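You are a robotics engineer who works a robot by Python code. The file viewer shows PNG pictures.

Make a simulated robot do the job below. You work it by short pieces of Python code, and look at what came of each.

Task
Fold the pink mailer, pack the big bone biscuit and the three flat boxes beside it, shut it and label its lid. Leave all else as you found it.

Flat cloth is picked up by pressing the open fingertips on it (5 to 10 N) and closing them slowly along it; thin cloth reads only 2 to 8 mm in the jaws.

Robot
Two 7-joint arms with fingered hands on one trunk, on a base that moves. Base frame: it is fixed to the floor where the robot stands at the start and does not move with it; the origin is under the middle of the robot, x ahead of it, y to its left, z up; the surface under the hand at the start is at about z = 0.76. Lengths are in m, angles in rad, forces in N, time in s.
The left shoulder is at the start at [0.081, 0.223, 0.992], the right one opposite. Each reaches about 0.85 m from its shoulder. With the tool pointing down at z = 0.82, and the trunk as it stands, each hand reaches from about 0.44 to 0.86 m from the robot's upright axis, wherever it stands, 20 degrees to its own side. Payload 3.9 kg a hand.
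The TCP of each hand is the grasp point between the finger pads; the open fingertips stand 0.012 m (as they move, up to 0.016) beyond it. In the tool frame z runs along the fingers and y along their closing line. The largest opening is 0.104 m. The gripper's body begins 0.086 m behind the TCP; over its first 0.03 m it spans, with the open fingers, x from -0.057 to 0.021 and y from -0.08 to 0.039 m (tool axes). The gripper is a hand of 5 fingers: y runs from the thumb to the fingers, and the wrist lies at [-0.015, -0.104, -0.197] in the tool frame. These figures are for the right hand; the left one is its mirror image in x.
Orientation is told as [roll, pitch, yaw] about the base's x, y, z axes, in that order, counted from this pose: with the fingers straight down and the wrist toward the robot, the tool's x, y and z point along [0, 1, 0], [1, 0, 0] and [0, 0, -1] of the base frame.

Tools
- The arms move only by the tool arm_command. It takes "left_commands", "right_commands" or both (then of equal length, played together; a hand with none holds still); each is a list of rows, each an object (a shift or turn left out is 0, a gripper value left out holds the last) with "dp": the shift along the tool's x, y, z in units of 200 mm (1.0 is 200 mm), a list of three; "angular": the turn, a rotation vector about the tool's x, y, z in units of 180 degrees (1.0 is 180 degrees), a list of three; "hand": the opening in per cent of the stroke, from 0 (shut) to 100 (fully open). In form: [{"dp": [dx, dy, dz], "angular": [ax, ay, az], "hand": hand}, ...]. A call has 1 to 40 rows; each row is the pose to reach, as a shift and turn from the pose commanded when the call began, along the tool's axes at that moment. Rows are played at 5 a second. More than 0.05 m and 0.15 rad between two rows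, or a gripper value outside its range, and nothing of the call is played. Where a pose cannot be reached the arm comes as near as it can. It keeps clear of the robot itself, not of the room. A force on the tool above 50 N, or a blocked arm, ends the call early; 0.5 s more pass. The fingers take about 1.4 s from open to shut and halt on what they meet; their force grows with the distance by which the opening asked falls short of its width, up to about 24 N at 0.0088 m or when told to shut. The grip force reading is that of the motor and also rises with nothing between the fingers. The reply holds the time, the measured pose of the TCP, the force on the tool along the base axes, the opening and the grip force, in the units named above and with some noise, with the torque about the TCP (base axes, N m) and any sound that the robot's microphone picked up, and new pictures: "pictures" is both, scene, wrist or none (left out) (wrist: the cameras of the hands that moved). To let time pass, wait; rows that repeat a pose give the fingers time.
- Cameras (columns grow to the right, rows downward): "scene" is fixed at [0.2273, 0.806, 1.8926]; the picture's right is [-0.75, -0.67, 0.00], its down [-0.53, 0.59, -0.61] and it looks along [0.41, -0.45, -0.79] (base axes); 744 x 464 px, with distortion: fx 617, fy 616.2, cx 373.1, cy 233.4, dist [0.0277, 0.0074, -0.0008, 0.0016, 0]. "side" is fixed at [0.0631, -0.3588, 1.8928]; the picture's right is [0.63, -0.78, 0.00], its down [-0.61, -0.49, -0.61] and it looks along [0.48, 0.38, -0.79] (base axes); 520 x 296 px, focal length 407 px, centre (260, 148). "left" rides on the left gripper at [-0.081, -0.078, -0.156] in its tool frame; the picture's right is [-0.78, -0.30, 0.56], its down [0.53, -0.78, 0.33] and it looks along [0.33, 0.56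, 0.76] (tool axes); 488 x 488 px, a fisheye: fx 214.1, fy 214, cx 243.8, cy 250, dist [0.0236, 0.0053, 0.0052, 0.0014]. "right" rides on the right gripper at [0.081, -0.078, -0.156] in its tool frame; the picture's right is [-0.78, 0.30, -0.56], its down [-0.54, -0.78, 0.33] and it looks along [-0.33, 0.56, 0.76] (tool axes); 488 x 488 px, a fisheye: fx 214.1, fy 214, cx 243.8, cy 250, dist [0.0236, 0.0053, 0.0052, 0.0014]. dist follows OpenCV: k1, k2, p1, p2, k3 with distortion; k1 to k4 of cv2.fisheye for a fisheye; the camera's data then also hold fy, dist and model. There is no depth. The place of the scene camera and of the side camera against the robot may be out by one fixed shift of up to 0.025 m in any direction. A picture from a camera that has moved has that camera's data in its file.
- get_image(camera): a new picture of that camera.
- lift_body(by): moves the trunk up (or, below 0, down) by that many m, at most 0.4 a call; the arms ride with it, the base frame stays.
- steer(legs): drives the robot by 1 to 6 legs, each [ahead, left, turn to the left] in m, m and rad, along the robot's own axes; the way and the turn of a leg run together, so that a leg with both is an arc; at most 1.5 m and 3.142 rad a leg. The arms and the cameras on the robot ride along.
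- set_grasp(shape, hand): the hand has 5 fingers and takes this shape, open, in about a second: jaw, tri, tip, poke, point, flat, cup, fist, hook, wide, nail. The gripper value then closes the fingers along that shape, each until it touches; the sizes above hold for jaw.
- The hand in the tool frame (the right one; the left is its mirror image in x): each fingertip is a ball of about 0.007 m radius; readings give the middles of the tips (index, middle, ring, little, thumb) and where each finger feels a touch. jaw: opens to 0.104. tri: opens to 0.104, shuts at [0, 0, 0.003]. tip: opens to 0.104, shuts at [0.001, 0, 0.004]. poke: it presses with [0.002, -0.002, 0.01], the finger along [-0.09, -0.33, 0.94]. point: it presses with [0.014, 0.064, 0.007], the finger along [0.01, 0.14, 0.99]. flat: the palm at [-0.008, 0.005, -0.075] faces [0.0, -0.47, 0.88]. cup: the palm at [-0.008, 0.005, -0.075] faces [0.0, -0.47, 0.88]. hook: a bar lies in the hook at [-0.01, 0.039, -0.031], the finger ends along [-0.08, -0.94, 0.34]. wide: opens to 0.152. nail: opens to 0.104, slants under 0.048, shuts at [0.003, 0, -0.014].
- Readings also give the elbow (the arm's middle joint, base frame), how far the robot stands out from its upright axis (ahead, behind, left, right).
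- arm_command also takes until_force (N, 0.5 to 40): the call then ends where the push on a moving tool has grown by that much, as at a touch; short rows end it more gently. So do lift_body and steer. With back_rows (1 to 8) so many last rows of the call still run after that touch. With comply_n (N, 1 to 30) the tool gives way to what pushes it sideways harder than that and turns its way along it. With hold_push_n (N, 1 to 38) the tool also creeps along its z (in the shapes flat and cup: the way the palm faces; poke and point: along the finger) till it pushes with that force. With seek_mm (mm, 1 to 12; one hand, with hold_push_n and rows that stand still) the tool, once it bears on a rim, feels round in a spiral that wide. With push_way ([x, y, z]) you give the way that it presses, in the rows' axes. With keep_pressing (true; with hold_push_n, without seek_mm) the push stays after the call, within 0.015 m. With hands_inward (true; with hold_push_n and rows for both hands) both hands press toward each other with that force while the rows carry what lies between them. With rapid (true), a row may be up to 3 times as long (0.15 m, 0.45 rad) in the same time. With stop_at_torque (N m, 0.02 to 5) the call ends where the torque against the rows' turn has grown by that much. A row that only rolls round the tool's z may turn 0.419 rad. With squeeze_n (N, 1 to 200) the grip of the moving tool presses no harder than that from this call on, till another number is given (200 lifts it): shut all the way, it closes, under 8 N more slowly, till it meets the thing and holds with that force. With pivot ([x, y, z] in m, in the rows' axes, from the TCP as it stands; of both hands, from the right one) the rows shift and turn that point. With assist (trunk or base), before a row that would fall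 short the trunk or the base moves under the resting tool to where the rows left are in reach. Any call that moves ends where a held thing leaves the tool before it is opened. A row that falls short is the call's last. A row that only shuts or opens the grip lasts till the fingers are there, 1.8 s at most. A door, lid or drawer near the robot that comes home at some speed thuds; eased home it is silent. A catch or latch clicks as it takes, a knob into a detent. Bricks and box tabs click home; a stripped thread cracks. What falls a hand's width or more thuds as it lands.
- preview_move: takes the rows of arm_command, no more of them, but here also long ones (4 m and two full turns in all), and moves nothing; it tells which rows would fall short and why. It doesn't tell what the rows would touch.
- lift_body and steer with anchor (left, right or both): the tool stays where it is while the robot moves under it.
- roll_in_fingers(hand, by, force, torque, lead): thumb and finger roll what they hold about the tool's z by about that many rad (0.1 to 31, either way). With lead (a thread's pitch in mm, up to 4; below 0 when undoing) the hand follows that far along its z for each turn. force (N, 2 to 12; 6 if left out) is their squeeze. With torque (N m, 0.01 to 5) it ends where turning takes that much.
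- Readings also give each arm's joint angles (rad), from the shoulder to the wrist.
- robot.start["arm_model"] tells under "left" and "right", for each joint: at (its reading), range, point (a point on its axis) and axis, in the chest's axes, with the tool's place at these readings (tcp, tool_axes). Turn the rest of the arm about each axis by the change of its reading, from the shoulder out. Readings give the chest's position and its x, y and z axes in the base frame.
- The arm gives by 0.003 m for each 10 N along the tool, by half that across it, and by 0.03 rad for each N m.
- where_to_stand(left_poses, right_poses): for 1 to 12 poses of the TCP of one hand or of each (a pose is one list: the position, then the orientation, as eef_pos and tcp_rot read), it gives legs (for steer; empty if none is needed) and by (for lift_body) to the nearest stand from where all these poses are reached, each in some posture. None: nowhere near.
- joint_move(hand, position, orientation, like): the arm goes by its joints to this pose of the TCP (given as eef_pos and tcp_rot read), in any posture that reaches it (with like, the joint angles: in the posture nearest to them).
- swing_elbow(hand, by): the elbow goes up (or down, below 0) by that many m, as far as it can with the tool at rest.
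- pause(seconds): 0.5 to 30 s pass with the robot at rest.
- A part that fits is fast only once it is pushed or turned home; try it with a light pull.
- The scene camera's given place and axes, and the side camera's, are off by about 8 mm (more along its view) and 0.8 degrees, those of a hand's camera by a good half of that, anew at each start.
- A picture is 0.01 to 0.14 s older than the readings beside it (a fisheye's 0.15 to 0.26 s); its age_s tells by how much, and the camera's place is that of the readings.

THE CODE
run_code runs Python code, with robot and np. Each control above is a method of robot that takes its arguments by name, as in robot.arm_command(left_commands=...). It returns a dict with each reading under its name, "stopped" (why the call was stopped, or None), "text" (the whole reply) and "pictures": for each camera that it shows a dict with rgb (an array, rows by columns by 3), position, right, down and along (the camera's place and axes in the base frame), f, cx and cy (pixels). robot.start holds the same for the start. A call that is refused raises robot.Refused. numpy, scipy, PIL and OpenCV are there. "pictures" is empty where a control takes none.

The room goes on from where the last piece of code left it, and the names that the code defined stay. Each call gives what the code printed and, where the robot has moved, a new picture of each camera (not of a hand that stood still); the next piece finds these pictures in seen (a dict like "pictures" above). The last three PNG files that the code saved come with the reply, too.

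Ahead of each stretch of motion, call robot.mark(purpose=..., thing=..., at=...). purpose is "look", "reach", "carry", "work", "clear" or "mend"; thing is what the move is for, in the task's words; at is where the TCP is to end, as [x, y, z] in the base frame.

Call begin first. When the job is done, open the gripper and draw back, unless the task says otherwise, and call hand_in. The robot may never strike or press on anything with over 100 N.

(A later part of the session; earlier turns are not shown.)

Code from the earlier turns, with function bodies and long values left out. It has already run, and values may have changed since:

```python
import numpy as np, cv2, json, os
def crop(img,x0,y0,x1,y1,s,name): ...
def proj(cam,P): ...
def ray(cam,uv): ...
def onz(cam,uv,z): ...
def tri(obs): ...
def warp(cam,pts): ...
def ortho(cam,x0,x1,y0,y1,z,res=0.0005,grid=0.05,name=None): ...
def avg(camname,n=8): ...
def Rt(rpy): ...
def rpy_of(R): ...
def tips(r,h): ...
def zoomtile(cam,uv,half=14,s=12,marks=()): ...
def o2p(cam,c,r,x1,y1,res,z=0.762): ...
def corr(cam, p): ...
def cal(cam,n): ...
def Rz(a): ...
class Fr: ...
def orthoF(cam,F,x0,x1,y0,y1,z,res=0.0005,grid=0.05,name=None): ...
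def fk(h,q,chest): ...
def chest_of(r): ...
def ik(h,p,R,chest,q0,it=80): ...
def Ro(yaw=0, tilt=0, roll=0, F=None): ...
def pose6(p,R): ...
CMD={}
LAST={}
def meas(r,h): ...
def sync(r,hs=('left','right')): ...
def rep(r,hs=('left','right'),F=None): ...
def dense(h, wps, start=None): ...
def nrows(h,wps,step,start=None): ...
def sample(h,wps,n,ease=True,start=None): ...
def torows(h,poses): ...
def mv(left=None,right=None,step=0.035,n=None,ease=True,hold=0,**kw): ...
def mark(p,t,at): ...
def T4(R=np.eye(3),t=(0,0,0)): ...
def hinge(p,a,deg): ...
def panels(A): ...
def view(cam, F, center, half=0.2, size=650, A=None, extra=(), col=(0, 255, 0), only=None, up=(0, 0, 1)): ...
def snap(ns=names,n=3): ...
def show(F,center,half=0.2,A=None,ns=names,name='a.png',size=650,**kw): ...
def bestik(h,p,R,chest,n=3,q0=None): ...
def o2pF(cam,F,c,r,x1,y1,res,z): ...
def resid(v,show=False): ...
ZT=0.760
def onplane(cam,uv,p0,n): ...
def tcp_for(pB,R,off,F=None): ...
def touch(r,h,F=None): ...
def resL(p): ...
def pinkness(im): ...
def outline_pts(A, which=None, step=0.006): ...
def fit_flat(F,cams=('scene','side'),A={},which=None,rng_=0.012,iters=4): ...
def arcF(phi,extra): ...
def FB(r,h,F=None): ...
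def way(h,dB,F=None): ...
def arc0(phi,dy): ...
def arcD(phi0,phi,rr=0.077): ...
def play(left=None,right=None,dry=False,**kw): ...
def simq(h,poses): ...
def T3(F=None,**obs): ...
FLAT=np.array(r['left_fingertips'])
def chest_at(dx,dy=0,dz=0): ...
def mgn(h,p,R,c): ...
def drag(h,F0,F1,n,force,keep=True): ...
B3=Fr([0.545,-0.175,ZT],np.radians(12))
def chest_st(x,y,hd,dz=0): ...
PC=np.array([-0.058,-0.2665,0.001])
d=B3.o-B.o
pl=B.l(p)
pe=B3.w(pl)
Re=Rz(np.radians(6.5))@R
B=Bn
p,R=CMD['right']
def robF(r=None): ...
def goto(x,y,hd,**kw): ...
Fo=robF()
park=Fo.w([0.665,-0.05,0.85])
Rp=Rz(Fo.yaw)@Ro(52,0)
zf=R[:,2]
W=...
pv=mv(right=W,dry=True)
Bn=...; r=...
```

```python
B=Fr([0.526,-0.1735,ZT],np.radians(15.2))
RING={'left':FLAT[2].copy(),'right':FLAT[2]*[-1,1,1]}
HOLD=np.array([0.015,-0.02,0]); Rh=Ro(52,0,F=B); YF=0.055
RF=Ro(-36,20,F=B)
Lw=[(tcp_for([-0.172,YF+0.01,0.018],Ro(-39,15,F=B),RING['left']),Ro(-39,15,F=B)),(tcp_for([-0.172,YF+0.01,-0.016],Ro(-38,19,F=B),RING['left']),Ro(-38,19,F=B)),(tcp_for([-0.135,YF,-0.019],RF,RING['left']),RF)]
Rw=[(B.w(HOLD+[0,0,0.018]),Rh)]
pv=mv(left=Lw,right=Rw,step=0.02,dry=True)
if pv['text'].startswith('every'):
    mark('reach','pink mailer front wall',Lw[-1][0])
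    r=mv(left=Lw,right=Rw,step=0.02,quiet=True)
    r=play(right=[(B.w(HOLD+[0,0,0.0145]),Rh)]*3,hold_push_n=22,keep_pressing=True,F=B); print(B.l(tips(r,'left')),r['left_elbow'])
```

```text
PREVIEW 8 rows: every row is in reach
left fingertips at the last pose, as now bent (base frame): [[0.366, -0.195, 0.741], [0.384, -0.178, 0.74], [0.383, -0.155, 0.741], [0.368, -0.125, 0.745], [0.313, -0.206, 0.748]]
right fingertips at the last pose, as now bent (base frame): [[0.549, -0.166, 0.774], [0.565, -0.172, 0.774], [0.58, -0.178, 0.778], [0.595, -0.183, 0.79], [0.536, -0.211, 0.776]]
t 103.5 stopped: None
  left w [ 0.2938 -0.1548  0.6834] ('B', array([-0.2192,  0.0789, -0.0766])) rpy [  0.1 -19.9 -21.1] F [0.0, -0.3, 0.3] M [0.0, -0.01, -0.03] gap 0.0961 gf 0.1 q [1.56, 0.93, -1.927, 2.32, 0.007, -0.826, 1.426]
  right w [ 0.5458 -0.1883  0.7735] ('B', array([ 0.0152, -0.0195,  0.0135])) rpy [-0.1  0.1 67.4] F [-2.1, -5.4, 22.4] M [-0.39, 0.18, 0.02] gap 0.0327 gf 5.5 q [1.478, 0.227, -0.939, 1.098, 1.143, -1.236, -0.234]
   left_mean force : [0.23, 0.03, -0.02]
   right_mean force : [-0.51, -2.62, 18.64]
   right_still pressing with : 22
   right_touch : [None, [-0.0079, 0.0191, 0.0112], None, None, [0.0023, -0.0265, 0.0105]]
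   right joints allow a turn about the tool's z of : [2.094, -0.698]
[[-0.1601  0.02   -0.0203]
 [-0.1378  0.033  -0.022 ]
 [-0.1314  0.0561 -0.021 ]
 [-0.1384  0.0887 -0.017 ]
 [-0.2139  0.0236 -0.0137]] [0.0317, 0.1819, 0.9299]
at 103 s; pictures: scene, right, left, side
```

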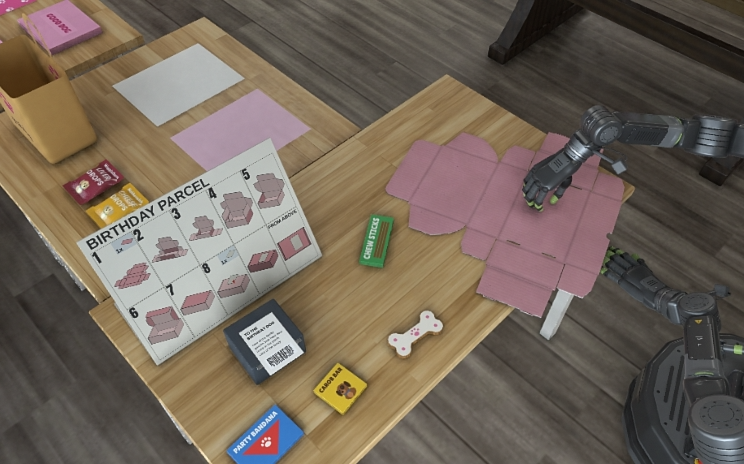

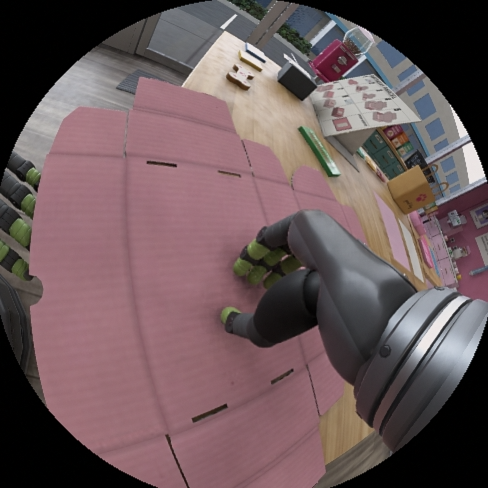

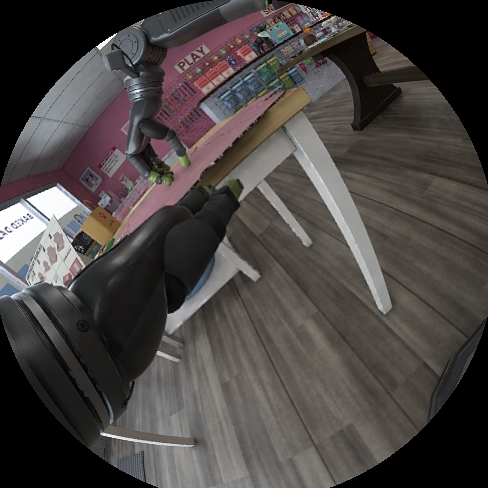

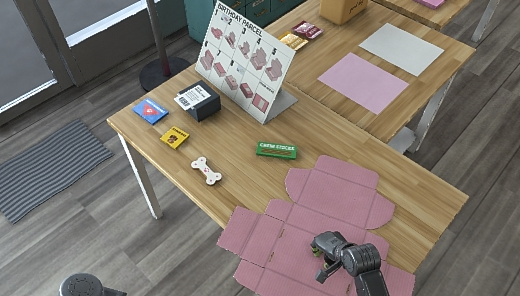

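```python
FLAT=np.array(r['left_fingertips']); RING={'left':FLAT[2].copy(),'right':FLAT[2]*[-1,1,1]}; print(FLAT)
def frontpose(phi,rho=0.058,dl=0.0095):
    a=np.radians(phi); p=np.array([-0.0785-rho*np.cos(a)-dl*np.sin(a),YF,0.0015+rho*np.sin(a)-dl*np.cos(a)])
    R=Ro(np.interp(phi,[0,90],[-36,-30]),np.interp(phi,[0,60,90,130],[20,18,10,-12]),F=B)
    return (tcp_for(p,R,RING['left']),R)
mark('work','pink mailer front wall',frontpose(115)[0])
ps=[frontpose(a) for a in (-3,5,14,24,34,42,45,45,45)]
r=play(left=ps,F=B); print(B.l(tips(r,'left')),touch(r,'left'),FB(r,'left'),r['left_moment'])
snap(n=3); show(B,[-0.05,0,0.02],{'scene':0.3,'side':0.3,'left':0.2,'right':0.2},A={'f':45})
```

```text
[[-0.0125  0.0967 -0.0248]
 [ 0.0112  0.1058 -0.0197]
 [ 0.0336  0.0982 -0.0235]
 [ 0.0558  0.0761 -0.0357]
 [-0.0414  0.0562 -0.0466]]
t 105.8 stopped: None
  left w [ 0.295  -0.1614  0.7422] ('B', array([-0.2197,  0.0722, -0.0178])) rpy [ -0.8 -18.6 -17.2] F [-1.2, -0.8, -4.1] M [-0.12, 0.22, 0.03] gap 0.0961 gf 0.0 q [1.733, 0.911, -1.894, 2.417, 0.253, -0.956, 1.417]
  right w [ 0.546  -0.1883  0.7738] ('B', array([ 0.0154, -0.0195,  0.0138])) rpy [-0.1  0.1 67.4] F [-1.8, -4.1, 22.4] M [-0.43, 0.3, 0.04] gap 0.0319 gf 3.5 q [1.478, 0.227, -0.939, 1.098, 1.145, -1.236, -0.236]
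   left_mean force : [-1.91, 0.44, -3.94]
   left_touch : [None, None, [0.0368, 0.1034, -0.0223], [0.0591, 0.0783, -0.041], None]
   right_mean force : [-1.39, -3.39, 21.28]
   right_still pressing with : 22
   right_touch : [[0.01, 0.0212, 0.0112], None, None, None, [0.0028, -0.0262, 0.0114]]
   left joints allow a turn about the tool's z of : [0.873, -1.571]
[[-0.1556  0.0171  0.0367]
 [-0.1346  0.0305  0.0339]
 [-0.13    0.0557  0.0322]
 [-0.1381  0.0871  0.0395]
 [-0.2093  0.0173  0.0448]] [None, None, [-0.123, 0.0548, 0.0358], [-0.1359, 0.0897, 0.0452], None] [-1.73  0.93 -3.94] [-0.12, 0.22, 0.03]
at 106 s; pictures: scene, left, side, a.png
```

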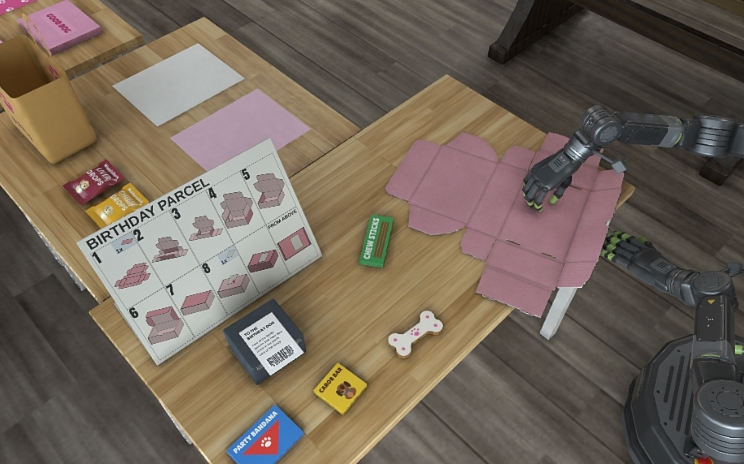

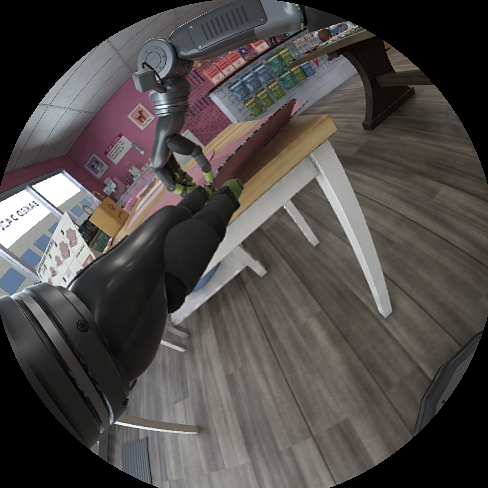

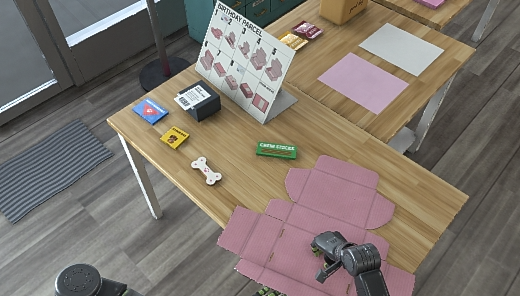

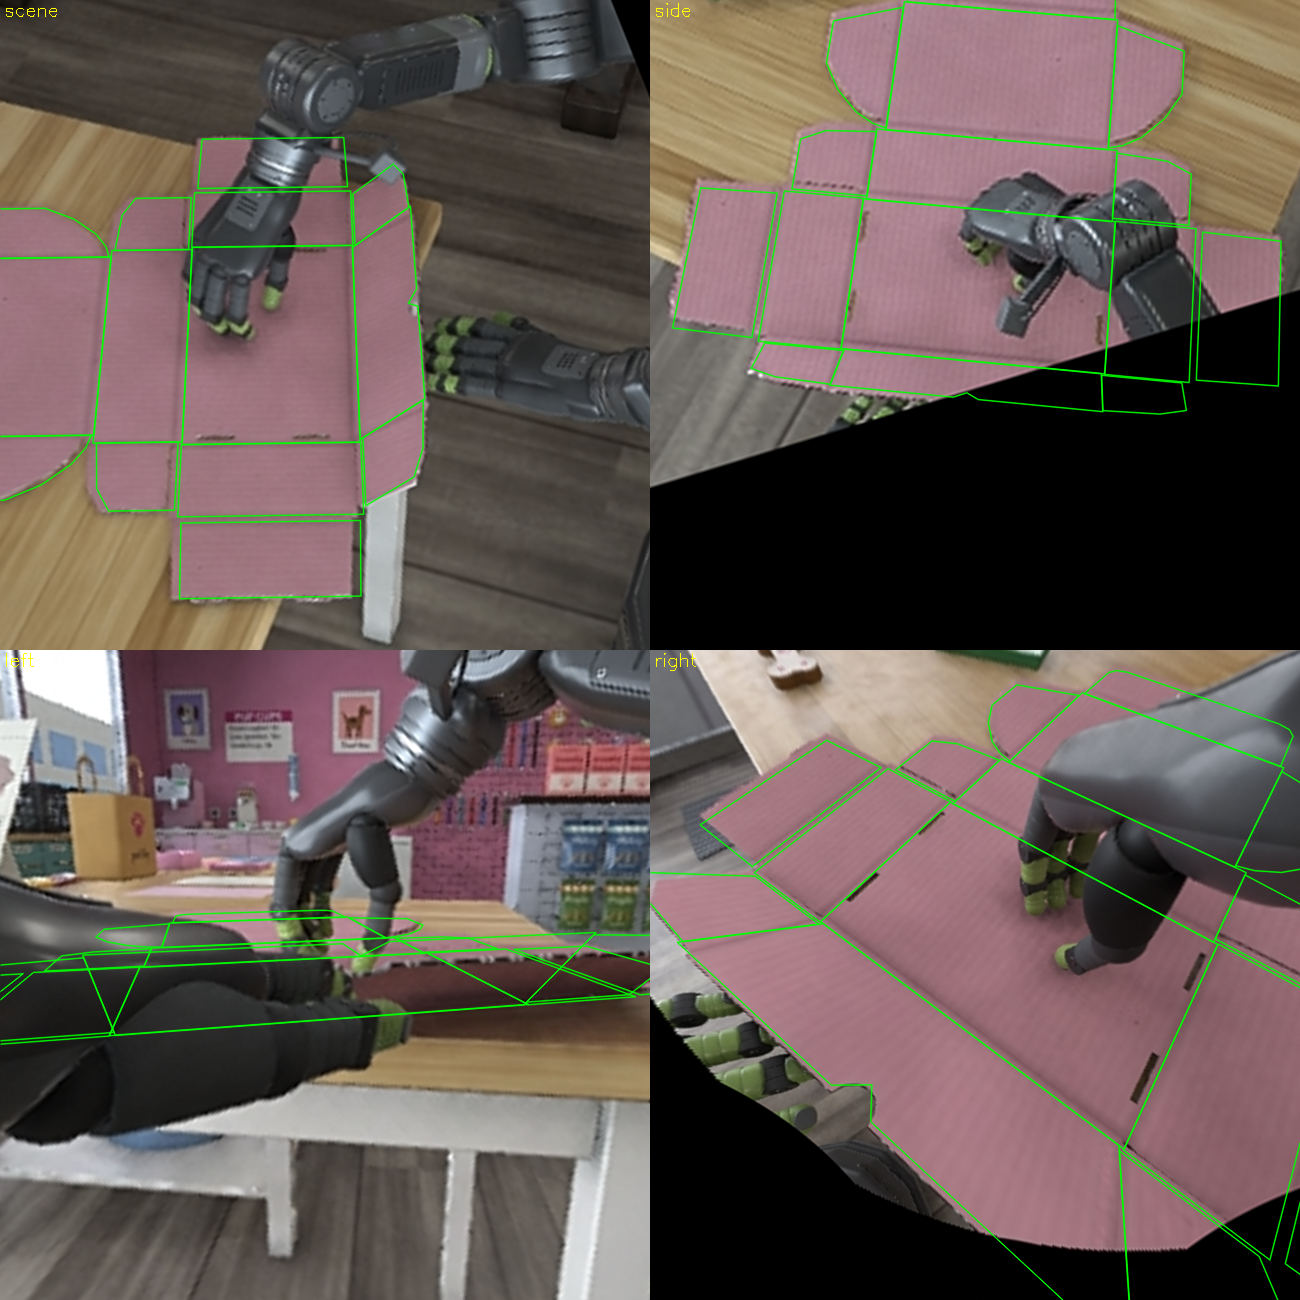

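```python
B=Fr(B.w([0.003,0,0]),B.yaw-np.radians(0.4))
ps=[frontpose(a) for a in (54,66,78,90,100,107,110,110,110)]
r=play(left=ps,F=B); print(B.l(tips(r,'left')),touch(r,'left'),FB(r,'left'),r['left_moment'])
snap(n=3); show(B,[-0.05,0,0.02],{'scene':0.25,'side':0.25,'left':0.2,'right':0.2},A={'f':108})
```

```text
t 108.2 stopped: None
  left w [ 0.3416 -0.1433  0.7993] ('B', array([-0.1736,  0.0763,  0.0393])) rpy [  0.1   0.5 -15.4] F [-3.3, -0.3, -0.6] M [-0.01, 0.02, -0.03] gap 0.0961 gf 0.1 q [2.091, 0.737, -1.868, 2.119, 1.14, -0.972, 1.023]
  right w [ 0.5462 -0.1881  0.7737] ('B', array([ 0.0128, -0.0193,  0.0137])) rpy [-0.1 -0.1 67.4] F [-1.5, -4.6, 21.1] M [-0.45, 0.3, 0.05] gap 0.0313 gf 2.7 q [1.477, 0.225, -0.937, 1.094, 1.145, -1.234, -0.237]
   left_mean force : [-3.03, -0.55, -0.34]
   left_touch : [None, None, [0.0368, 0.1048, -0.0226], None, None]
   right_mean force : [-0.73, -2.84, 22.41]
   right_still pressing with : 22
   right_touch : [[0.0095, 0.0215, 0.0114], None, None, None, [0.0024, -0.0257, 0.011]]
   left joints allow a turn about the tool's z of : [3.491, -2.269]
[[-0.0961  0.0167  0.0632]
 [-0.0763  0.0328  0.058 ]
 [-0.071   0.0554  0.0637]
 [-0.0829  0.0857  0.0715]
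 [-0.1455  0.0119  0.0853]] [None, None, [-0.0643, 0.0552, 0.061], None, None] [-3.07  0.24 -0.34] [-0.01, 0.02, -0.03]
at 108 s; pictures: scene, left, side, a.png
```

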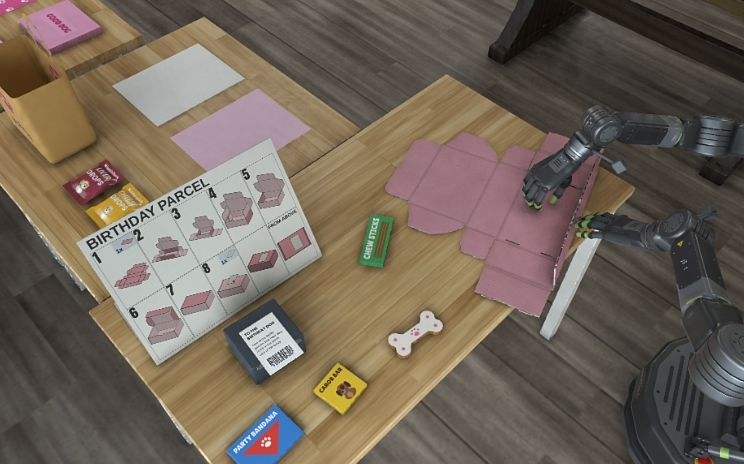

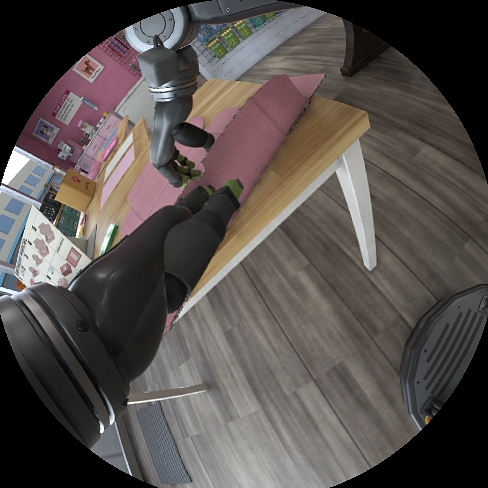

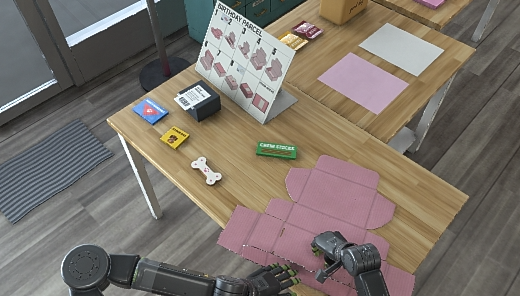

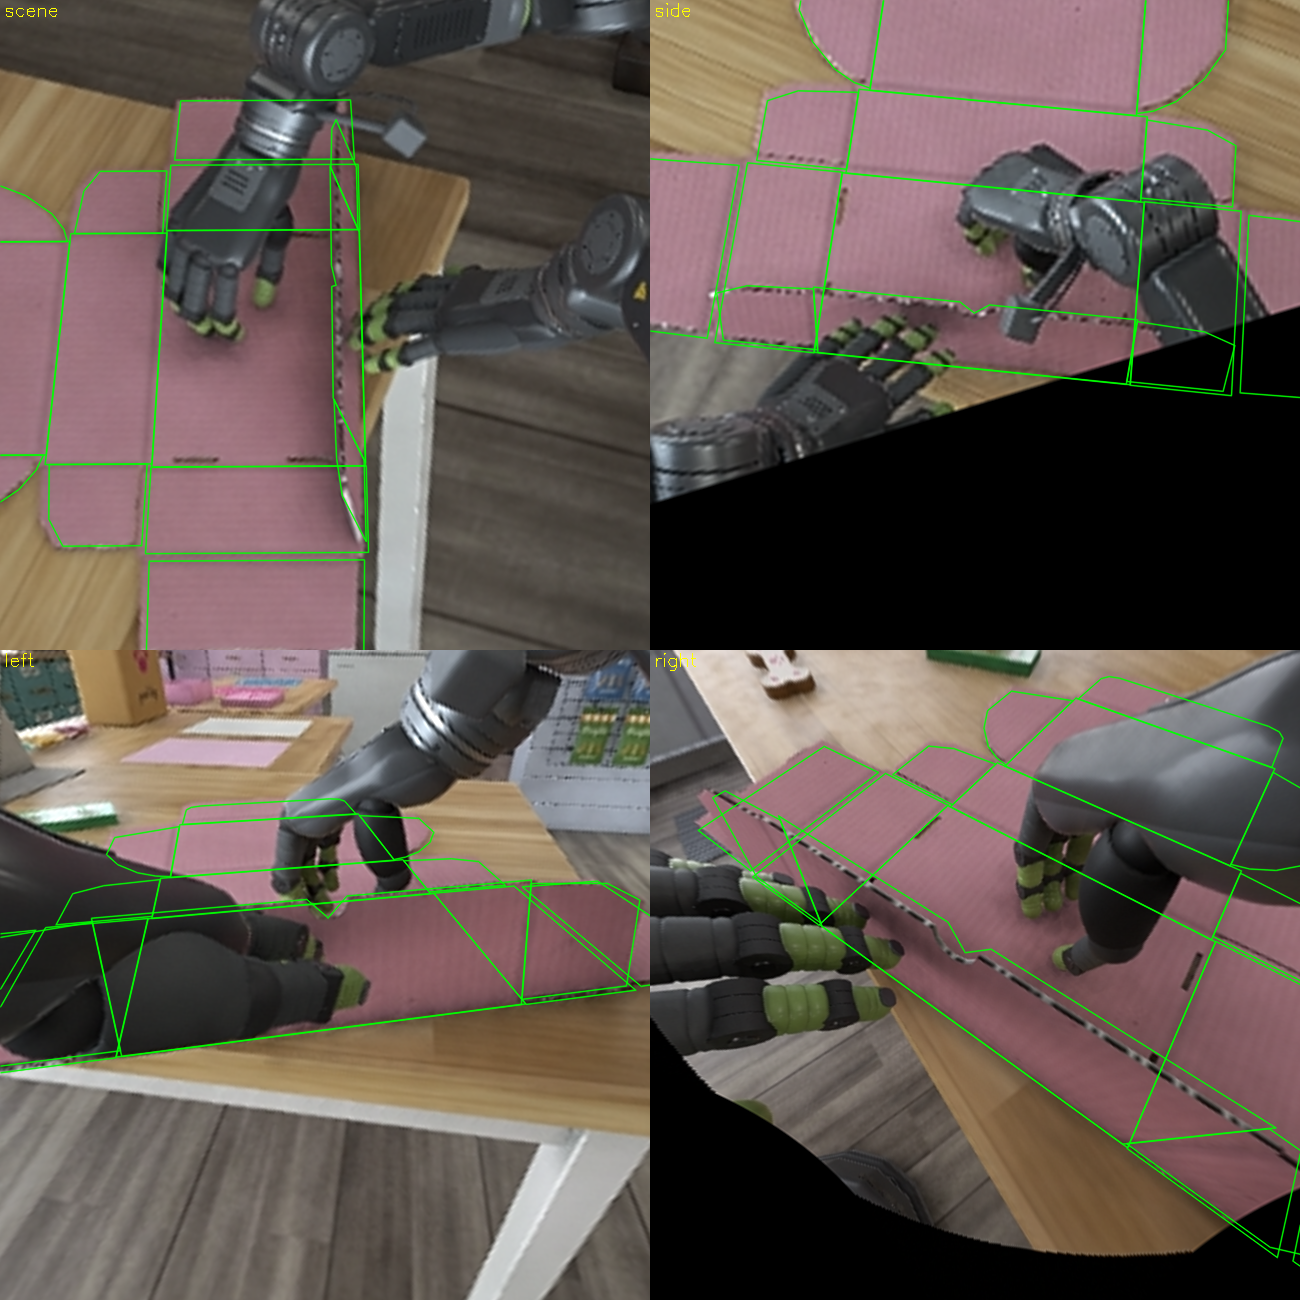

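```python
ps=[frontpose(a) for a in (102,92,84,84,84)]
r=play(left=ps,F=B); print(B.l(tips(r,'left'))[2],touch(r,'left'),FB(r,'left'))
snap(n=3); show(B,[-0.05,0,0.02],{'scene':0.25,'side':0.25,'left':0.2,'right':0.2},A={'f':85})
```

```text
t 109.9 stopped: None
  left w [ 0.3245 -0.1508  0.7769] ('B', array([-0.192 ,  0.0734,  0.0169])) rpy [ -0.2 -11.7 -15.4] F [-1.0, 0.4, -0.1] M [0.0, -0.04, 0.05] gap 0.0961 gf 0.1 q [1.979, 0.838, -1.895, 2.32, 0.661, -0.949, 1.307]
  right w [ 0.5464 -0.1885  0.7747] ('B', array([ 0.0129, -0.0197,  0.0147])) rpy [-0.1 -0.1 67.4] F [-1.0, -2.8, 21.7] M [-0.19, 0.16, 0.02] gap 0.0305 gf 1.6 q [1.485, 0.229, -0.935, 1.105, 1.145, -1.241, -0.23]
   left_mean force : [-1.42, -0.34, -0.04]
   left_touch : [None, None, [0.038, 0.1053, -0.0229], None, None]
   right_mean force : [-1.05, -3.45, 22.45]
   right_still pressing with : 22
   right_touch : [[0.009, 0.0201, 0.0127], [-0.0068, 0.0194, 0.0122], None, None, [0.0033, -0.0258, 0.0116]]
   left joints allow a turn about the tool's z of : [0.524, -1.92]
[-0.0958  0.0565  0.0616] [None, None, [-0.0877, 0.0569, 0.0606], None, None] [-1.46  0.03 -0.04]
at 110 s; pictures: scene, left, side, a.png
```

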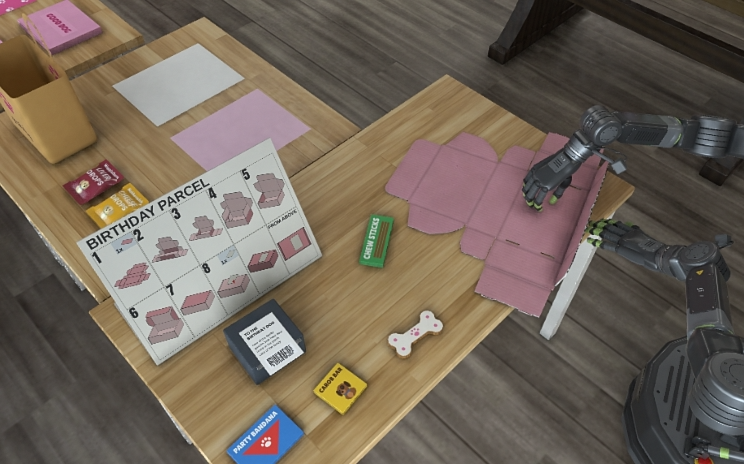

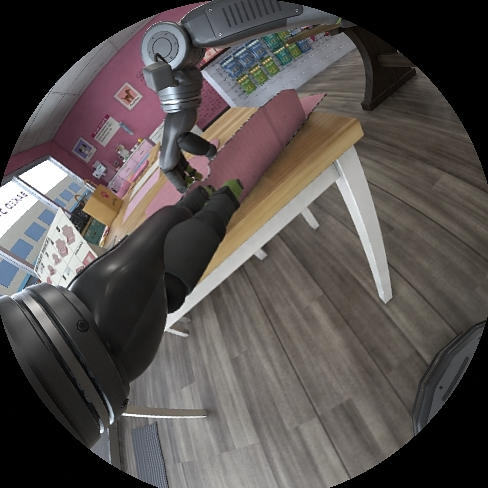

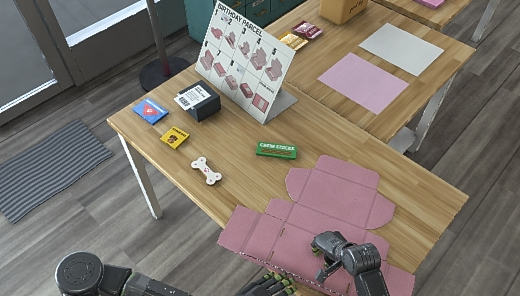

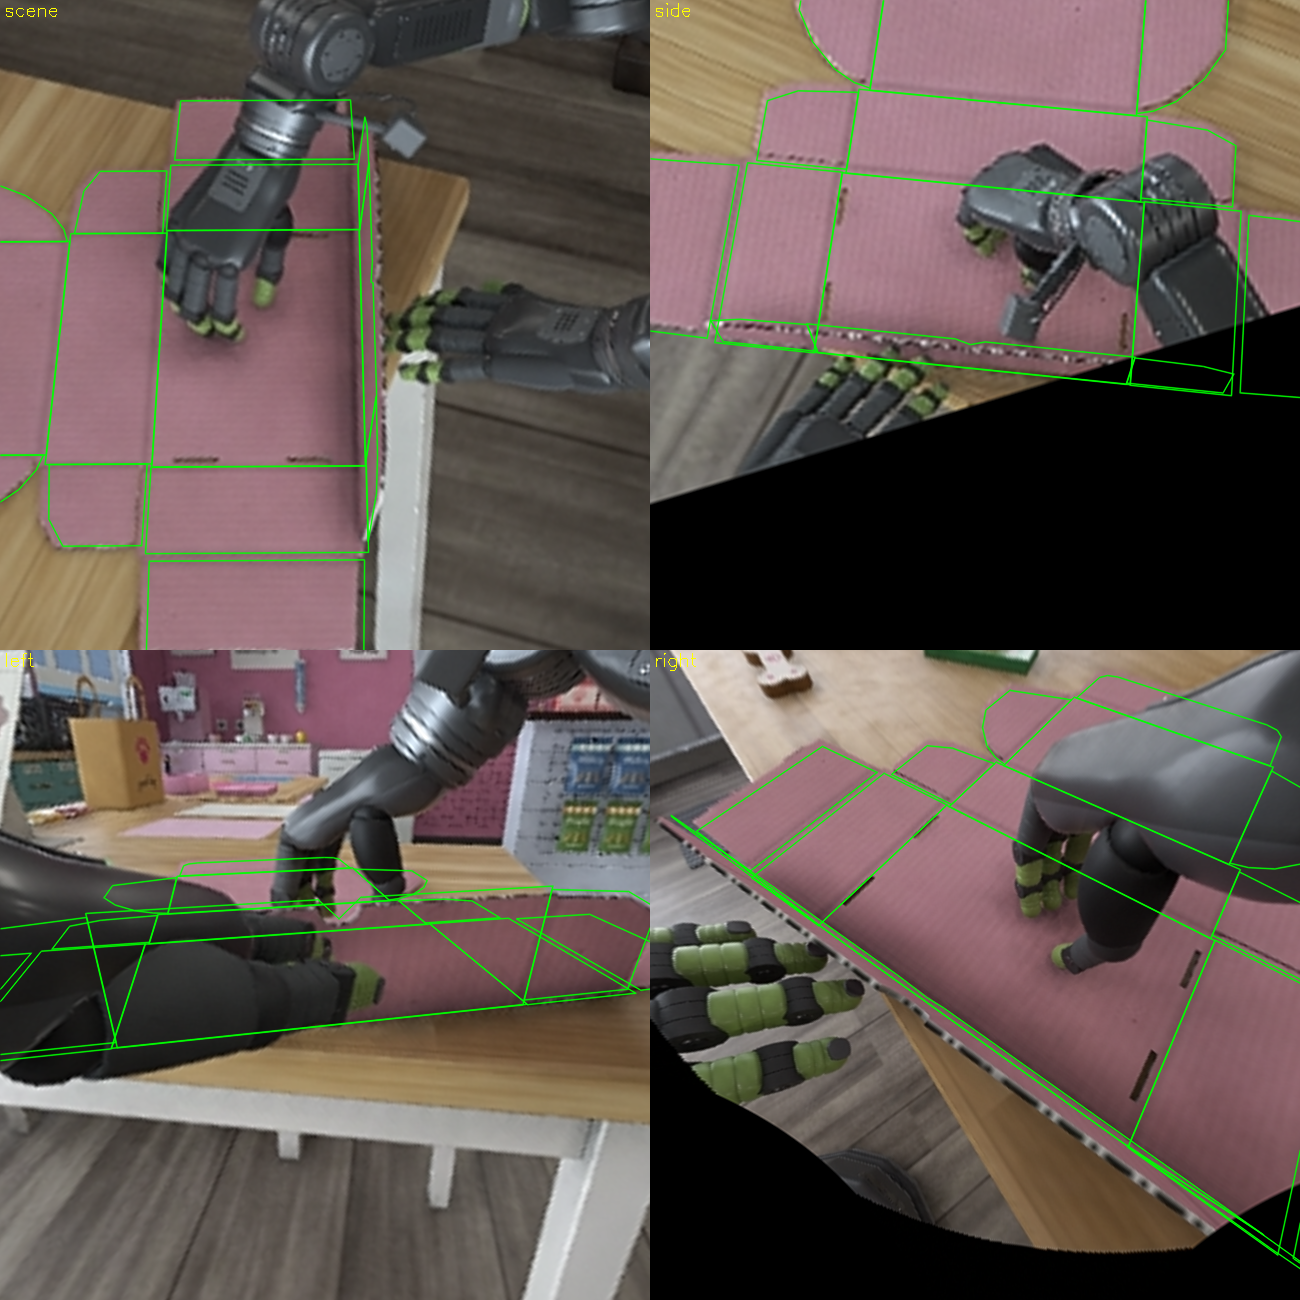

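```python
p,R=CMD['right']; z=B.l(p)[2]
W=[(B.w([0.038,-0.02,z]),Ro(74,0,F=B))]
pv=mv(right=W,n=5,dry=True)
ps=[frontpose(a,rho=0.06) for a in (92,104,116,127,135,140,140,140,140)]
pv2=play(left=ps,dry=True)
if pv['text'].startswith('every') and pv2['text'].startswith('every'):
    r=mv(right=W,n=5,hold_push_n=20,keep_pressing=True,quiet=True); print(B.l(tips(r,'right'))[[0,4]])
    mark('work','pink mailer front wall',ps[-1][0])
    r=play(left=ps,F=B); print(B.l(tips(r,'left')),touch(r,'left'),FB(r,'left'))
    snap(n=3); show(B,[-0.05,0,0.02],{'scene':0.25,'side':0.25,'left':0.2,'right':0.2},A={'f':134})
```

```text
PREVIEW 5 rows: every row is in reach
right fingertips at the last pose, as now bent (base frame): [[0.565, -0.164, 0.758], [0.582, -0.162, 0.757], [0.599, -0.16, 0.761], [0.615, -0.159, 0.773], [0.57, -0.206, 0.759]]
PREVIEW 9 rows: every row is in reach
left fingertips at the last pose, as now bent (base frame): [[0.464, -0.172, 0.808], [0.479, -0.152, 0.801], [0.478, -0.129, 0.808], [0.463, -0.103, 0.822], [0.423, -0.191, 0.838]]
[[ 0.0337 -0.0005  0.0117]
 [ 0.026  -0.0338  0.0127]]
t 113.9 stopped: None
  left w [ 0.372  -0.1345  0.8074] ('B', array([-0.1419,  0.077 ,  0.0474])) rpy [  0.1  11.4 -15.6] F [-3.3, -0.7, 4.1] M [-0.06, -0.32, -0.11] gap 0.0961 gf 0.0 q [2.142, 0.6, -1.881, 1.85, 1.484, -1.038, 0.756]
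  right w [ 0.5682 -0.1802  0.7731] ('B', array([ 0.0361, -0.0173,  0.0131])) rpy [ 0.  -0.3 88.6] F [-4.3, 0.4, 18.4] M [-0.02, 0.18, -0.06] gap 0.0309 gf 0.0 q [1.611, 0.047, -0.866, 0.569, 1.375, -1.318, -0.915]
   left_mean force : [-4.45, -0.03, 3.5]
   left_touch : [None, [0.0136, 0.1117, -0.0172], None, None, None]
   right_mean force : [-4.03, -0.92, 19.04]
   right_still pressing with : 20
   right_touch : [[0.01, 0.0171, 0.0101], [-0.0082, 0.0172, 0.011], None, None, [0.0085, -0.019, 0.0104]]
   left joints allow a turn about the tool's z of : [2.269, -2.793]
[[-0.0623  0.0158  0.0526]
 [-0.0463  0.0324  0.0433]
 [-0.0436  0.0561  0.0472]
 [-0.0465  0.0838  0.0658]
 [-0.1074  0.0087  0.0819]] [None, [-0.0377, 0.0316, 0.0422], None, None, None] [-4.31  1.11  3.5 ]
at 114 s; pictures: scene, right, left, side, a.png
```

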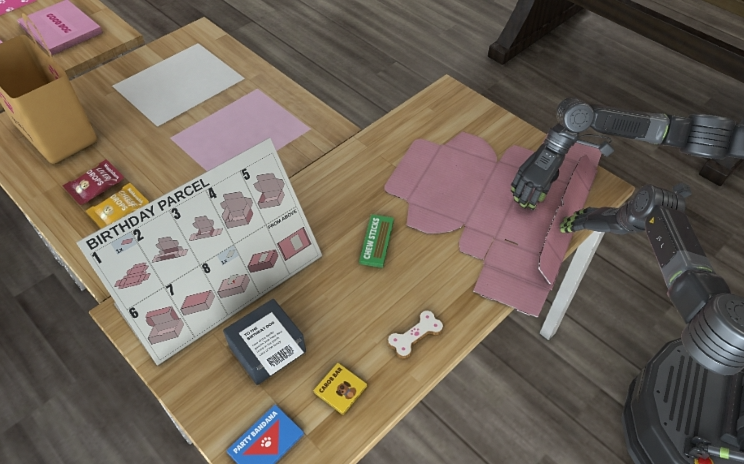

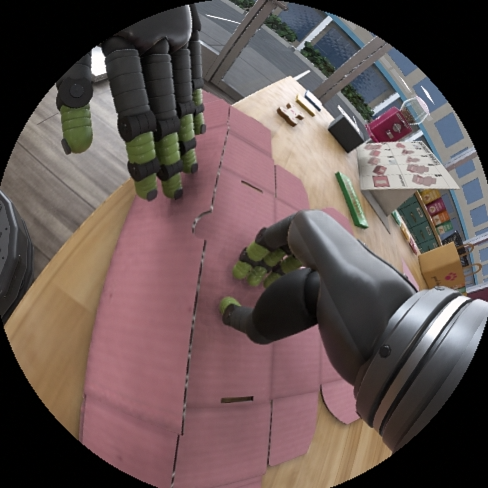

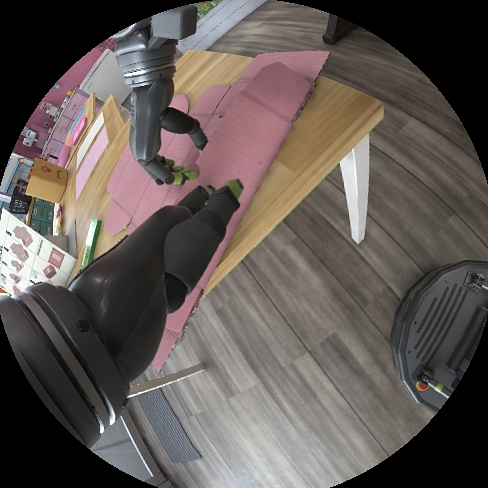

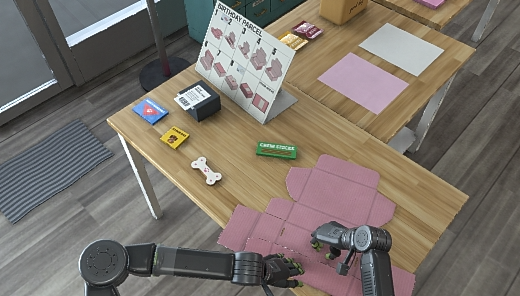

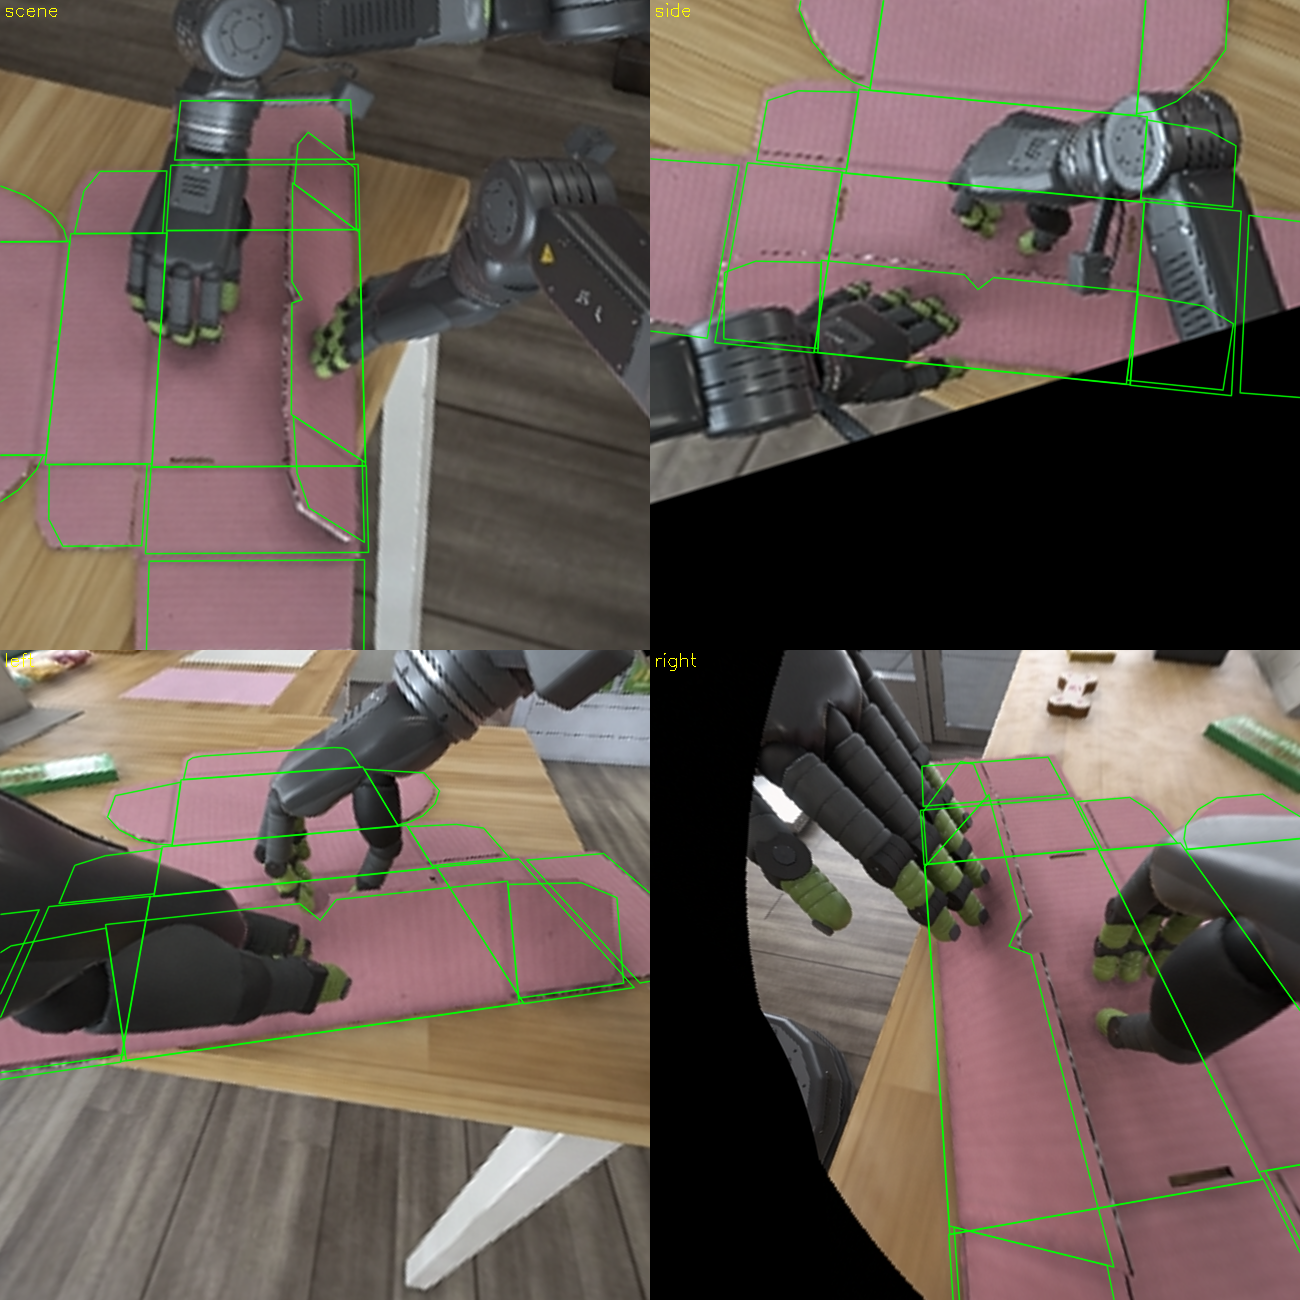

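```python
B=Fr(B.w([0.002,0,0]),B.yaw)
ps=[frontpose(a,rho=0.06) for a in (128,112,96,80)]
Rq=Ro(-42,10,F=B)
ps+=[(tcp_for([-0.118,0.07,0.062],Ro(-35,12,F=B),RING['left']),Ro(-35,12,F=B)),(tcp_for([-0.125,0.085,0.07],Rq,RING['left']),Rq)]
mark('clear','pink mailer front wall',ps[-1][0])
r=play(left=ps,F=B); print(touch(r,'left'))
snap(n=3); show(B,[-0.05,0,0.02],{'scene':0.25,'side':0.25,'left':0.2,'right':0.2},A={'f':80})
```

```text
Traceback (most recent call last):
  File "code60", line 7, in <module>
    r=play(left=ps,F=B); print(touch(r,'left'))
  File "code40", line 4, in play
    r=_play0(left,right,dry=dry,**kw)
  File "code11", line 56, in play
    r=robot.arm_command(**a,**kw); LAST['r']=r
Refused: row 2 steps farther than a row can; nothing moved
at 114 s; pictures: scene, side
```

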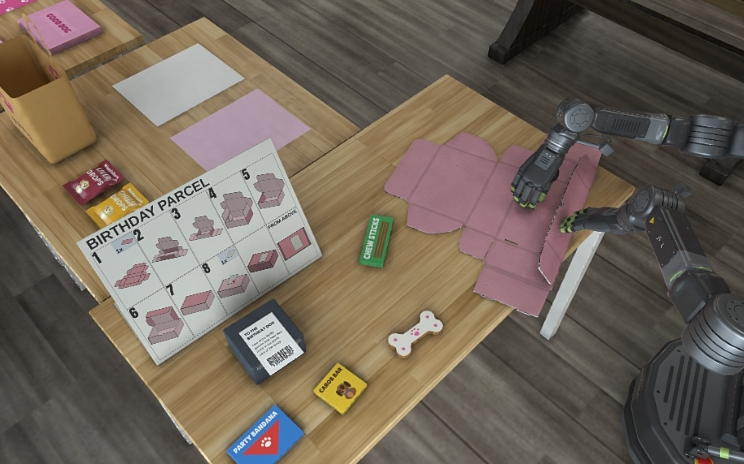

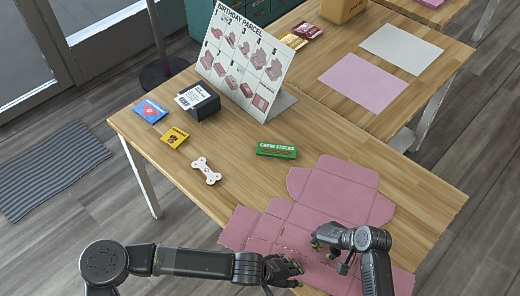

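```python
r=mv(left=ps,step=0.025,F=B); print(touch(r,'left'))
snap(n=3); show(B,[-0.05,0,0.02],{'scene':0.25,'side':0.25,'left':0.2,'right':0.2},A={'f':80})
```

```text
t 116.6 stopped: None
  left w [ 0.2925 -0.1081  0.789 ] ('B', array([-0.214 ,  0.1229,  0.029 ])) rpy [ -0.1 -10.  -26.9] F [0.0, 0.6, -0.7] M [-0.01, 0.03, 0.0] gap 0.0961 gf 0.0 q [2.152, 1.058, -2.049, 2.332, 0.955, -0.661, 0.853]
  right w [ 0.5702 -0.1799  0.7728] ('B', array([ 0.0361, -0.0175,  0.0128])) rpy [-0.1 -0.3 88.5] F [-2.9, -1.2, 21.2] M [-0.06, 0.16, -0.04] gap 0.0315 gf 0.4 q [1.609, 0.045, -0.864, 0.569, 1.37, -1.318, -0.915]
   right_still pressing with : 20
   right_touch : [[0.0098, 0.0187, 0.0112], [-0.0081, 0.0188, 0.0111], None, None, [0.008, -0.02, 0.0089]]
   left joints allow a turn about the tool's z of : [0.175, -2.094]
None
at 117 s; pictures: scene, left, side, a.png
```

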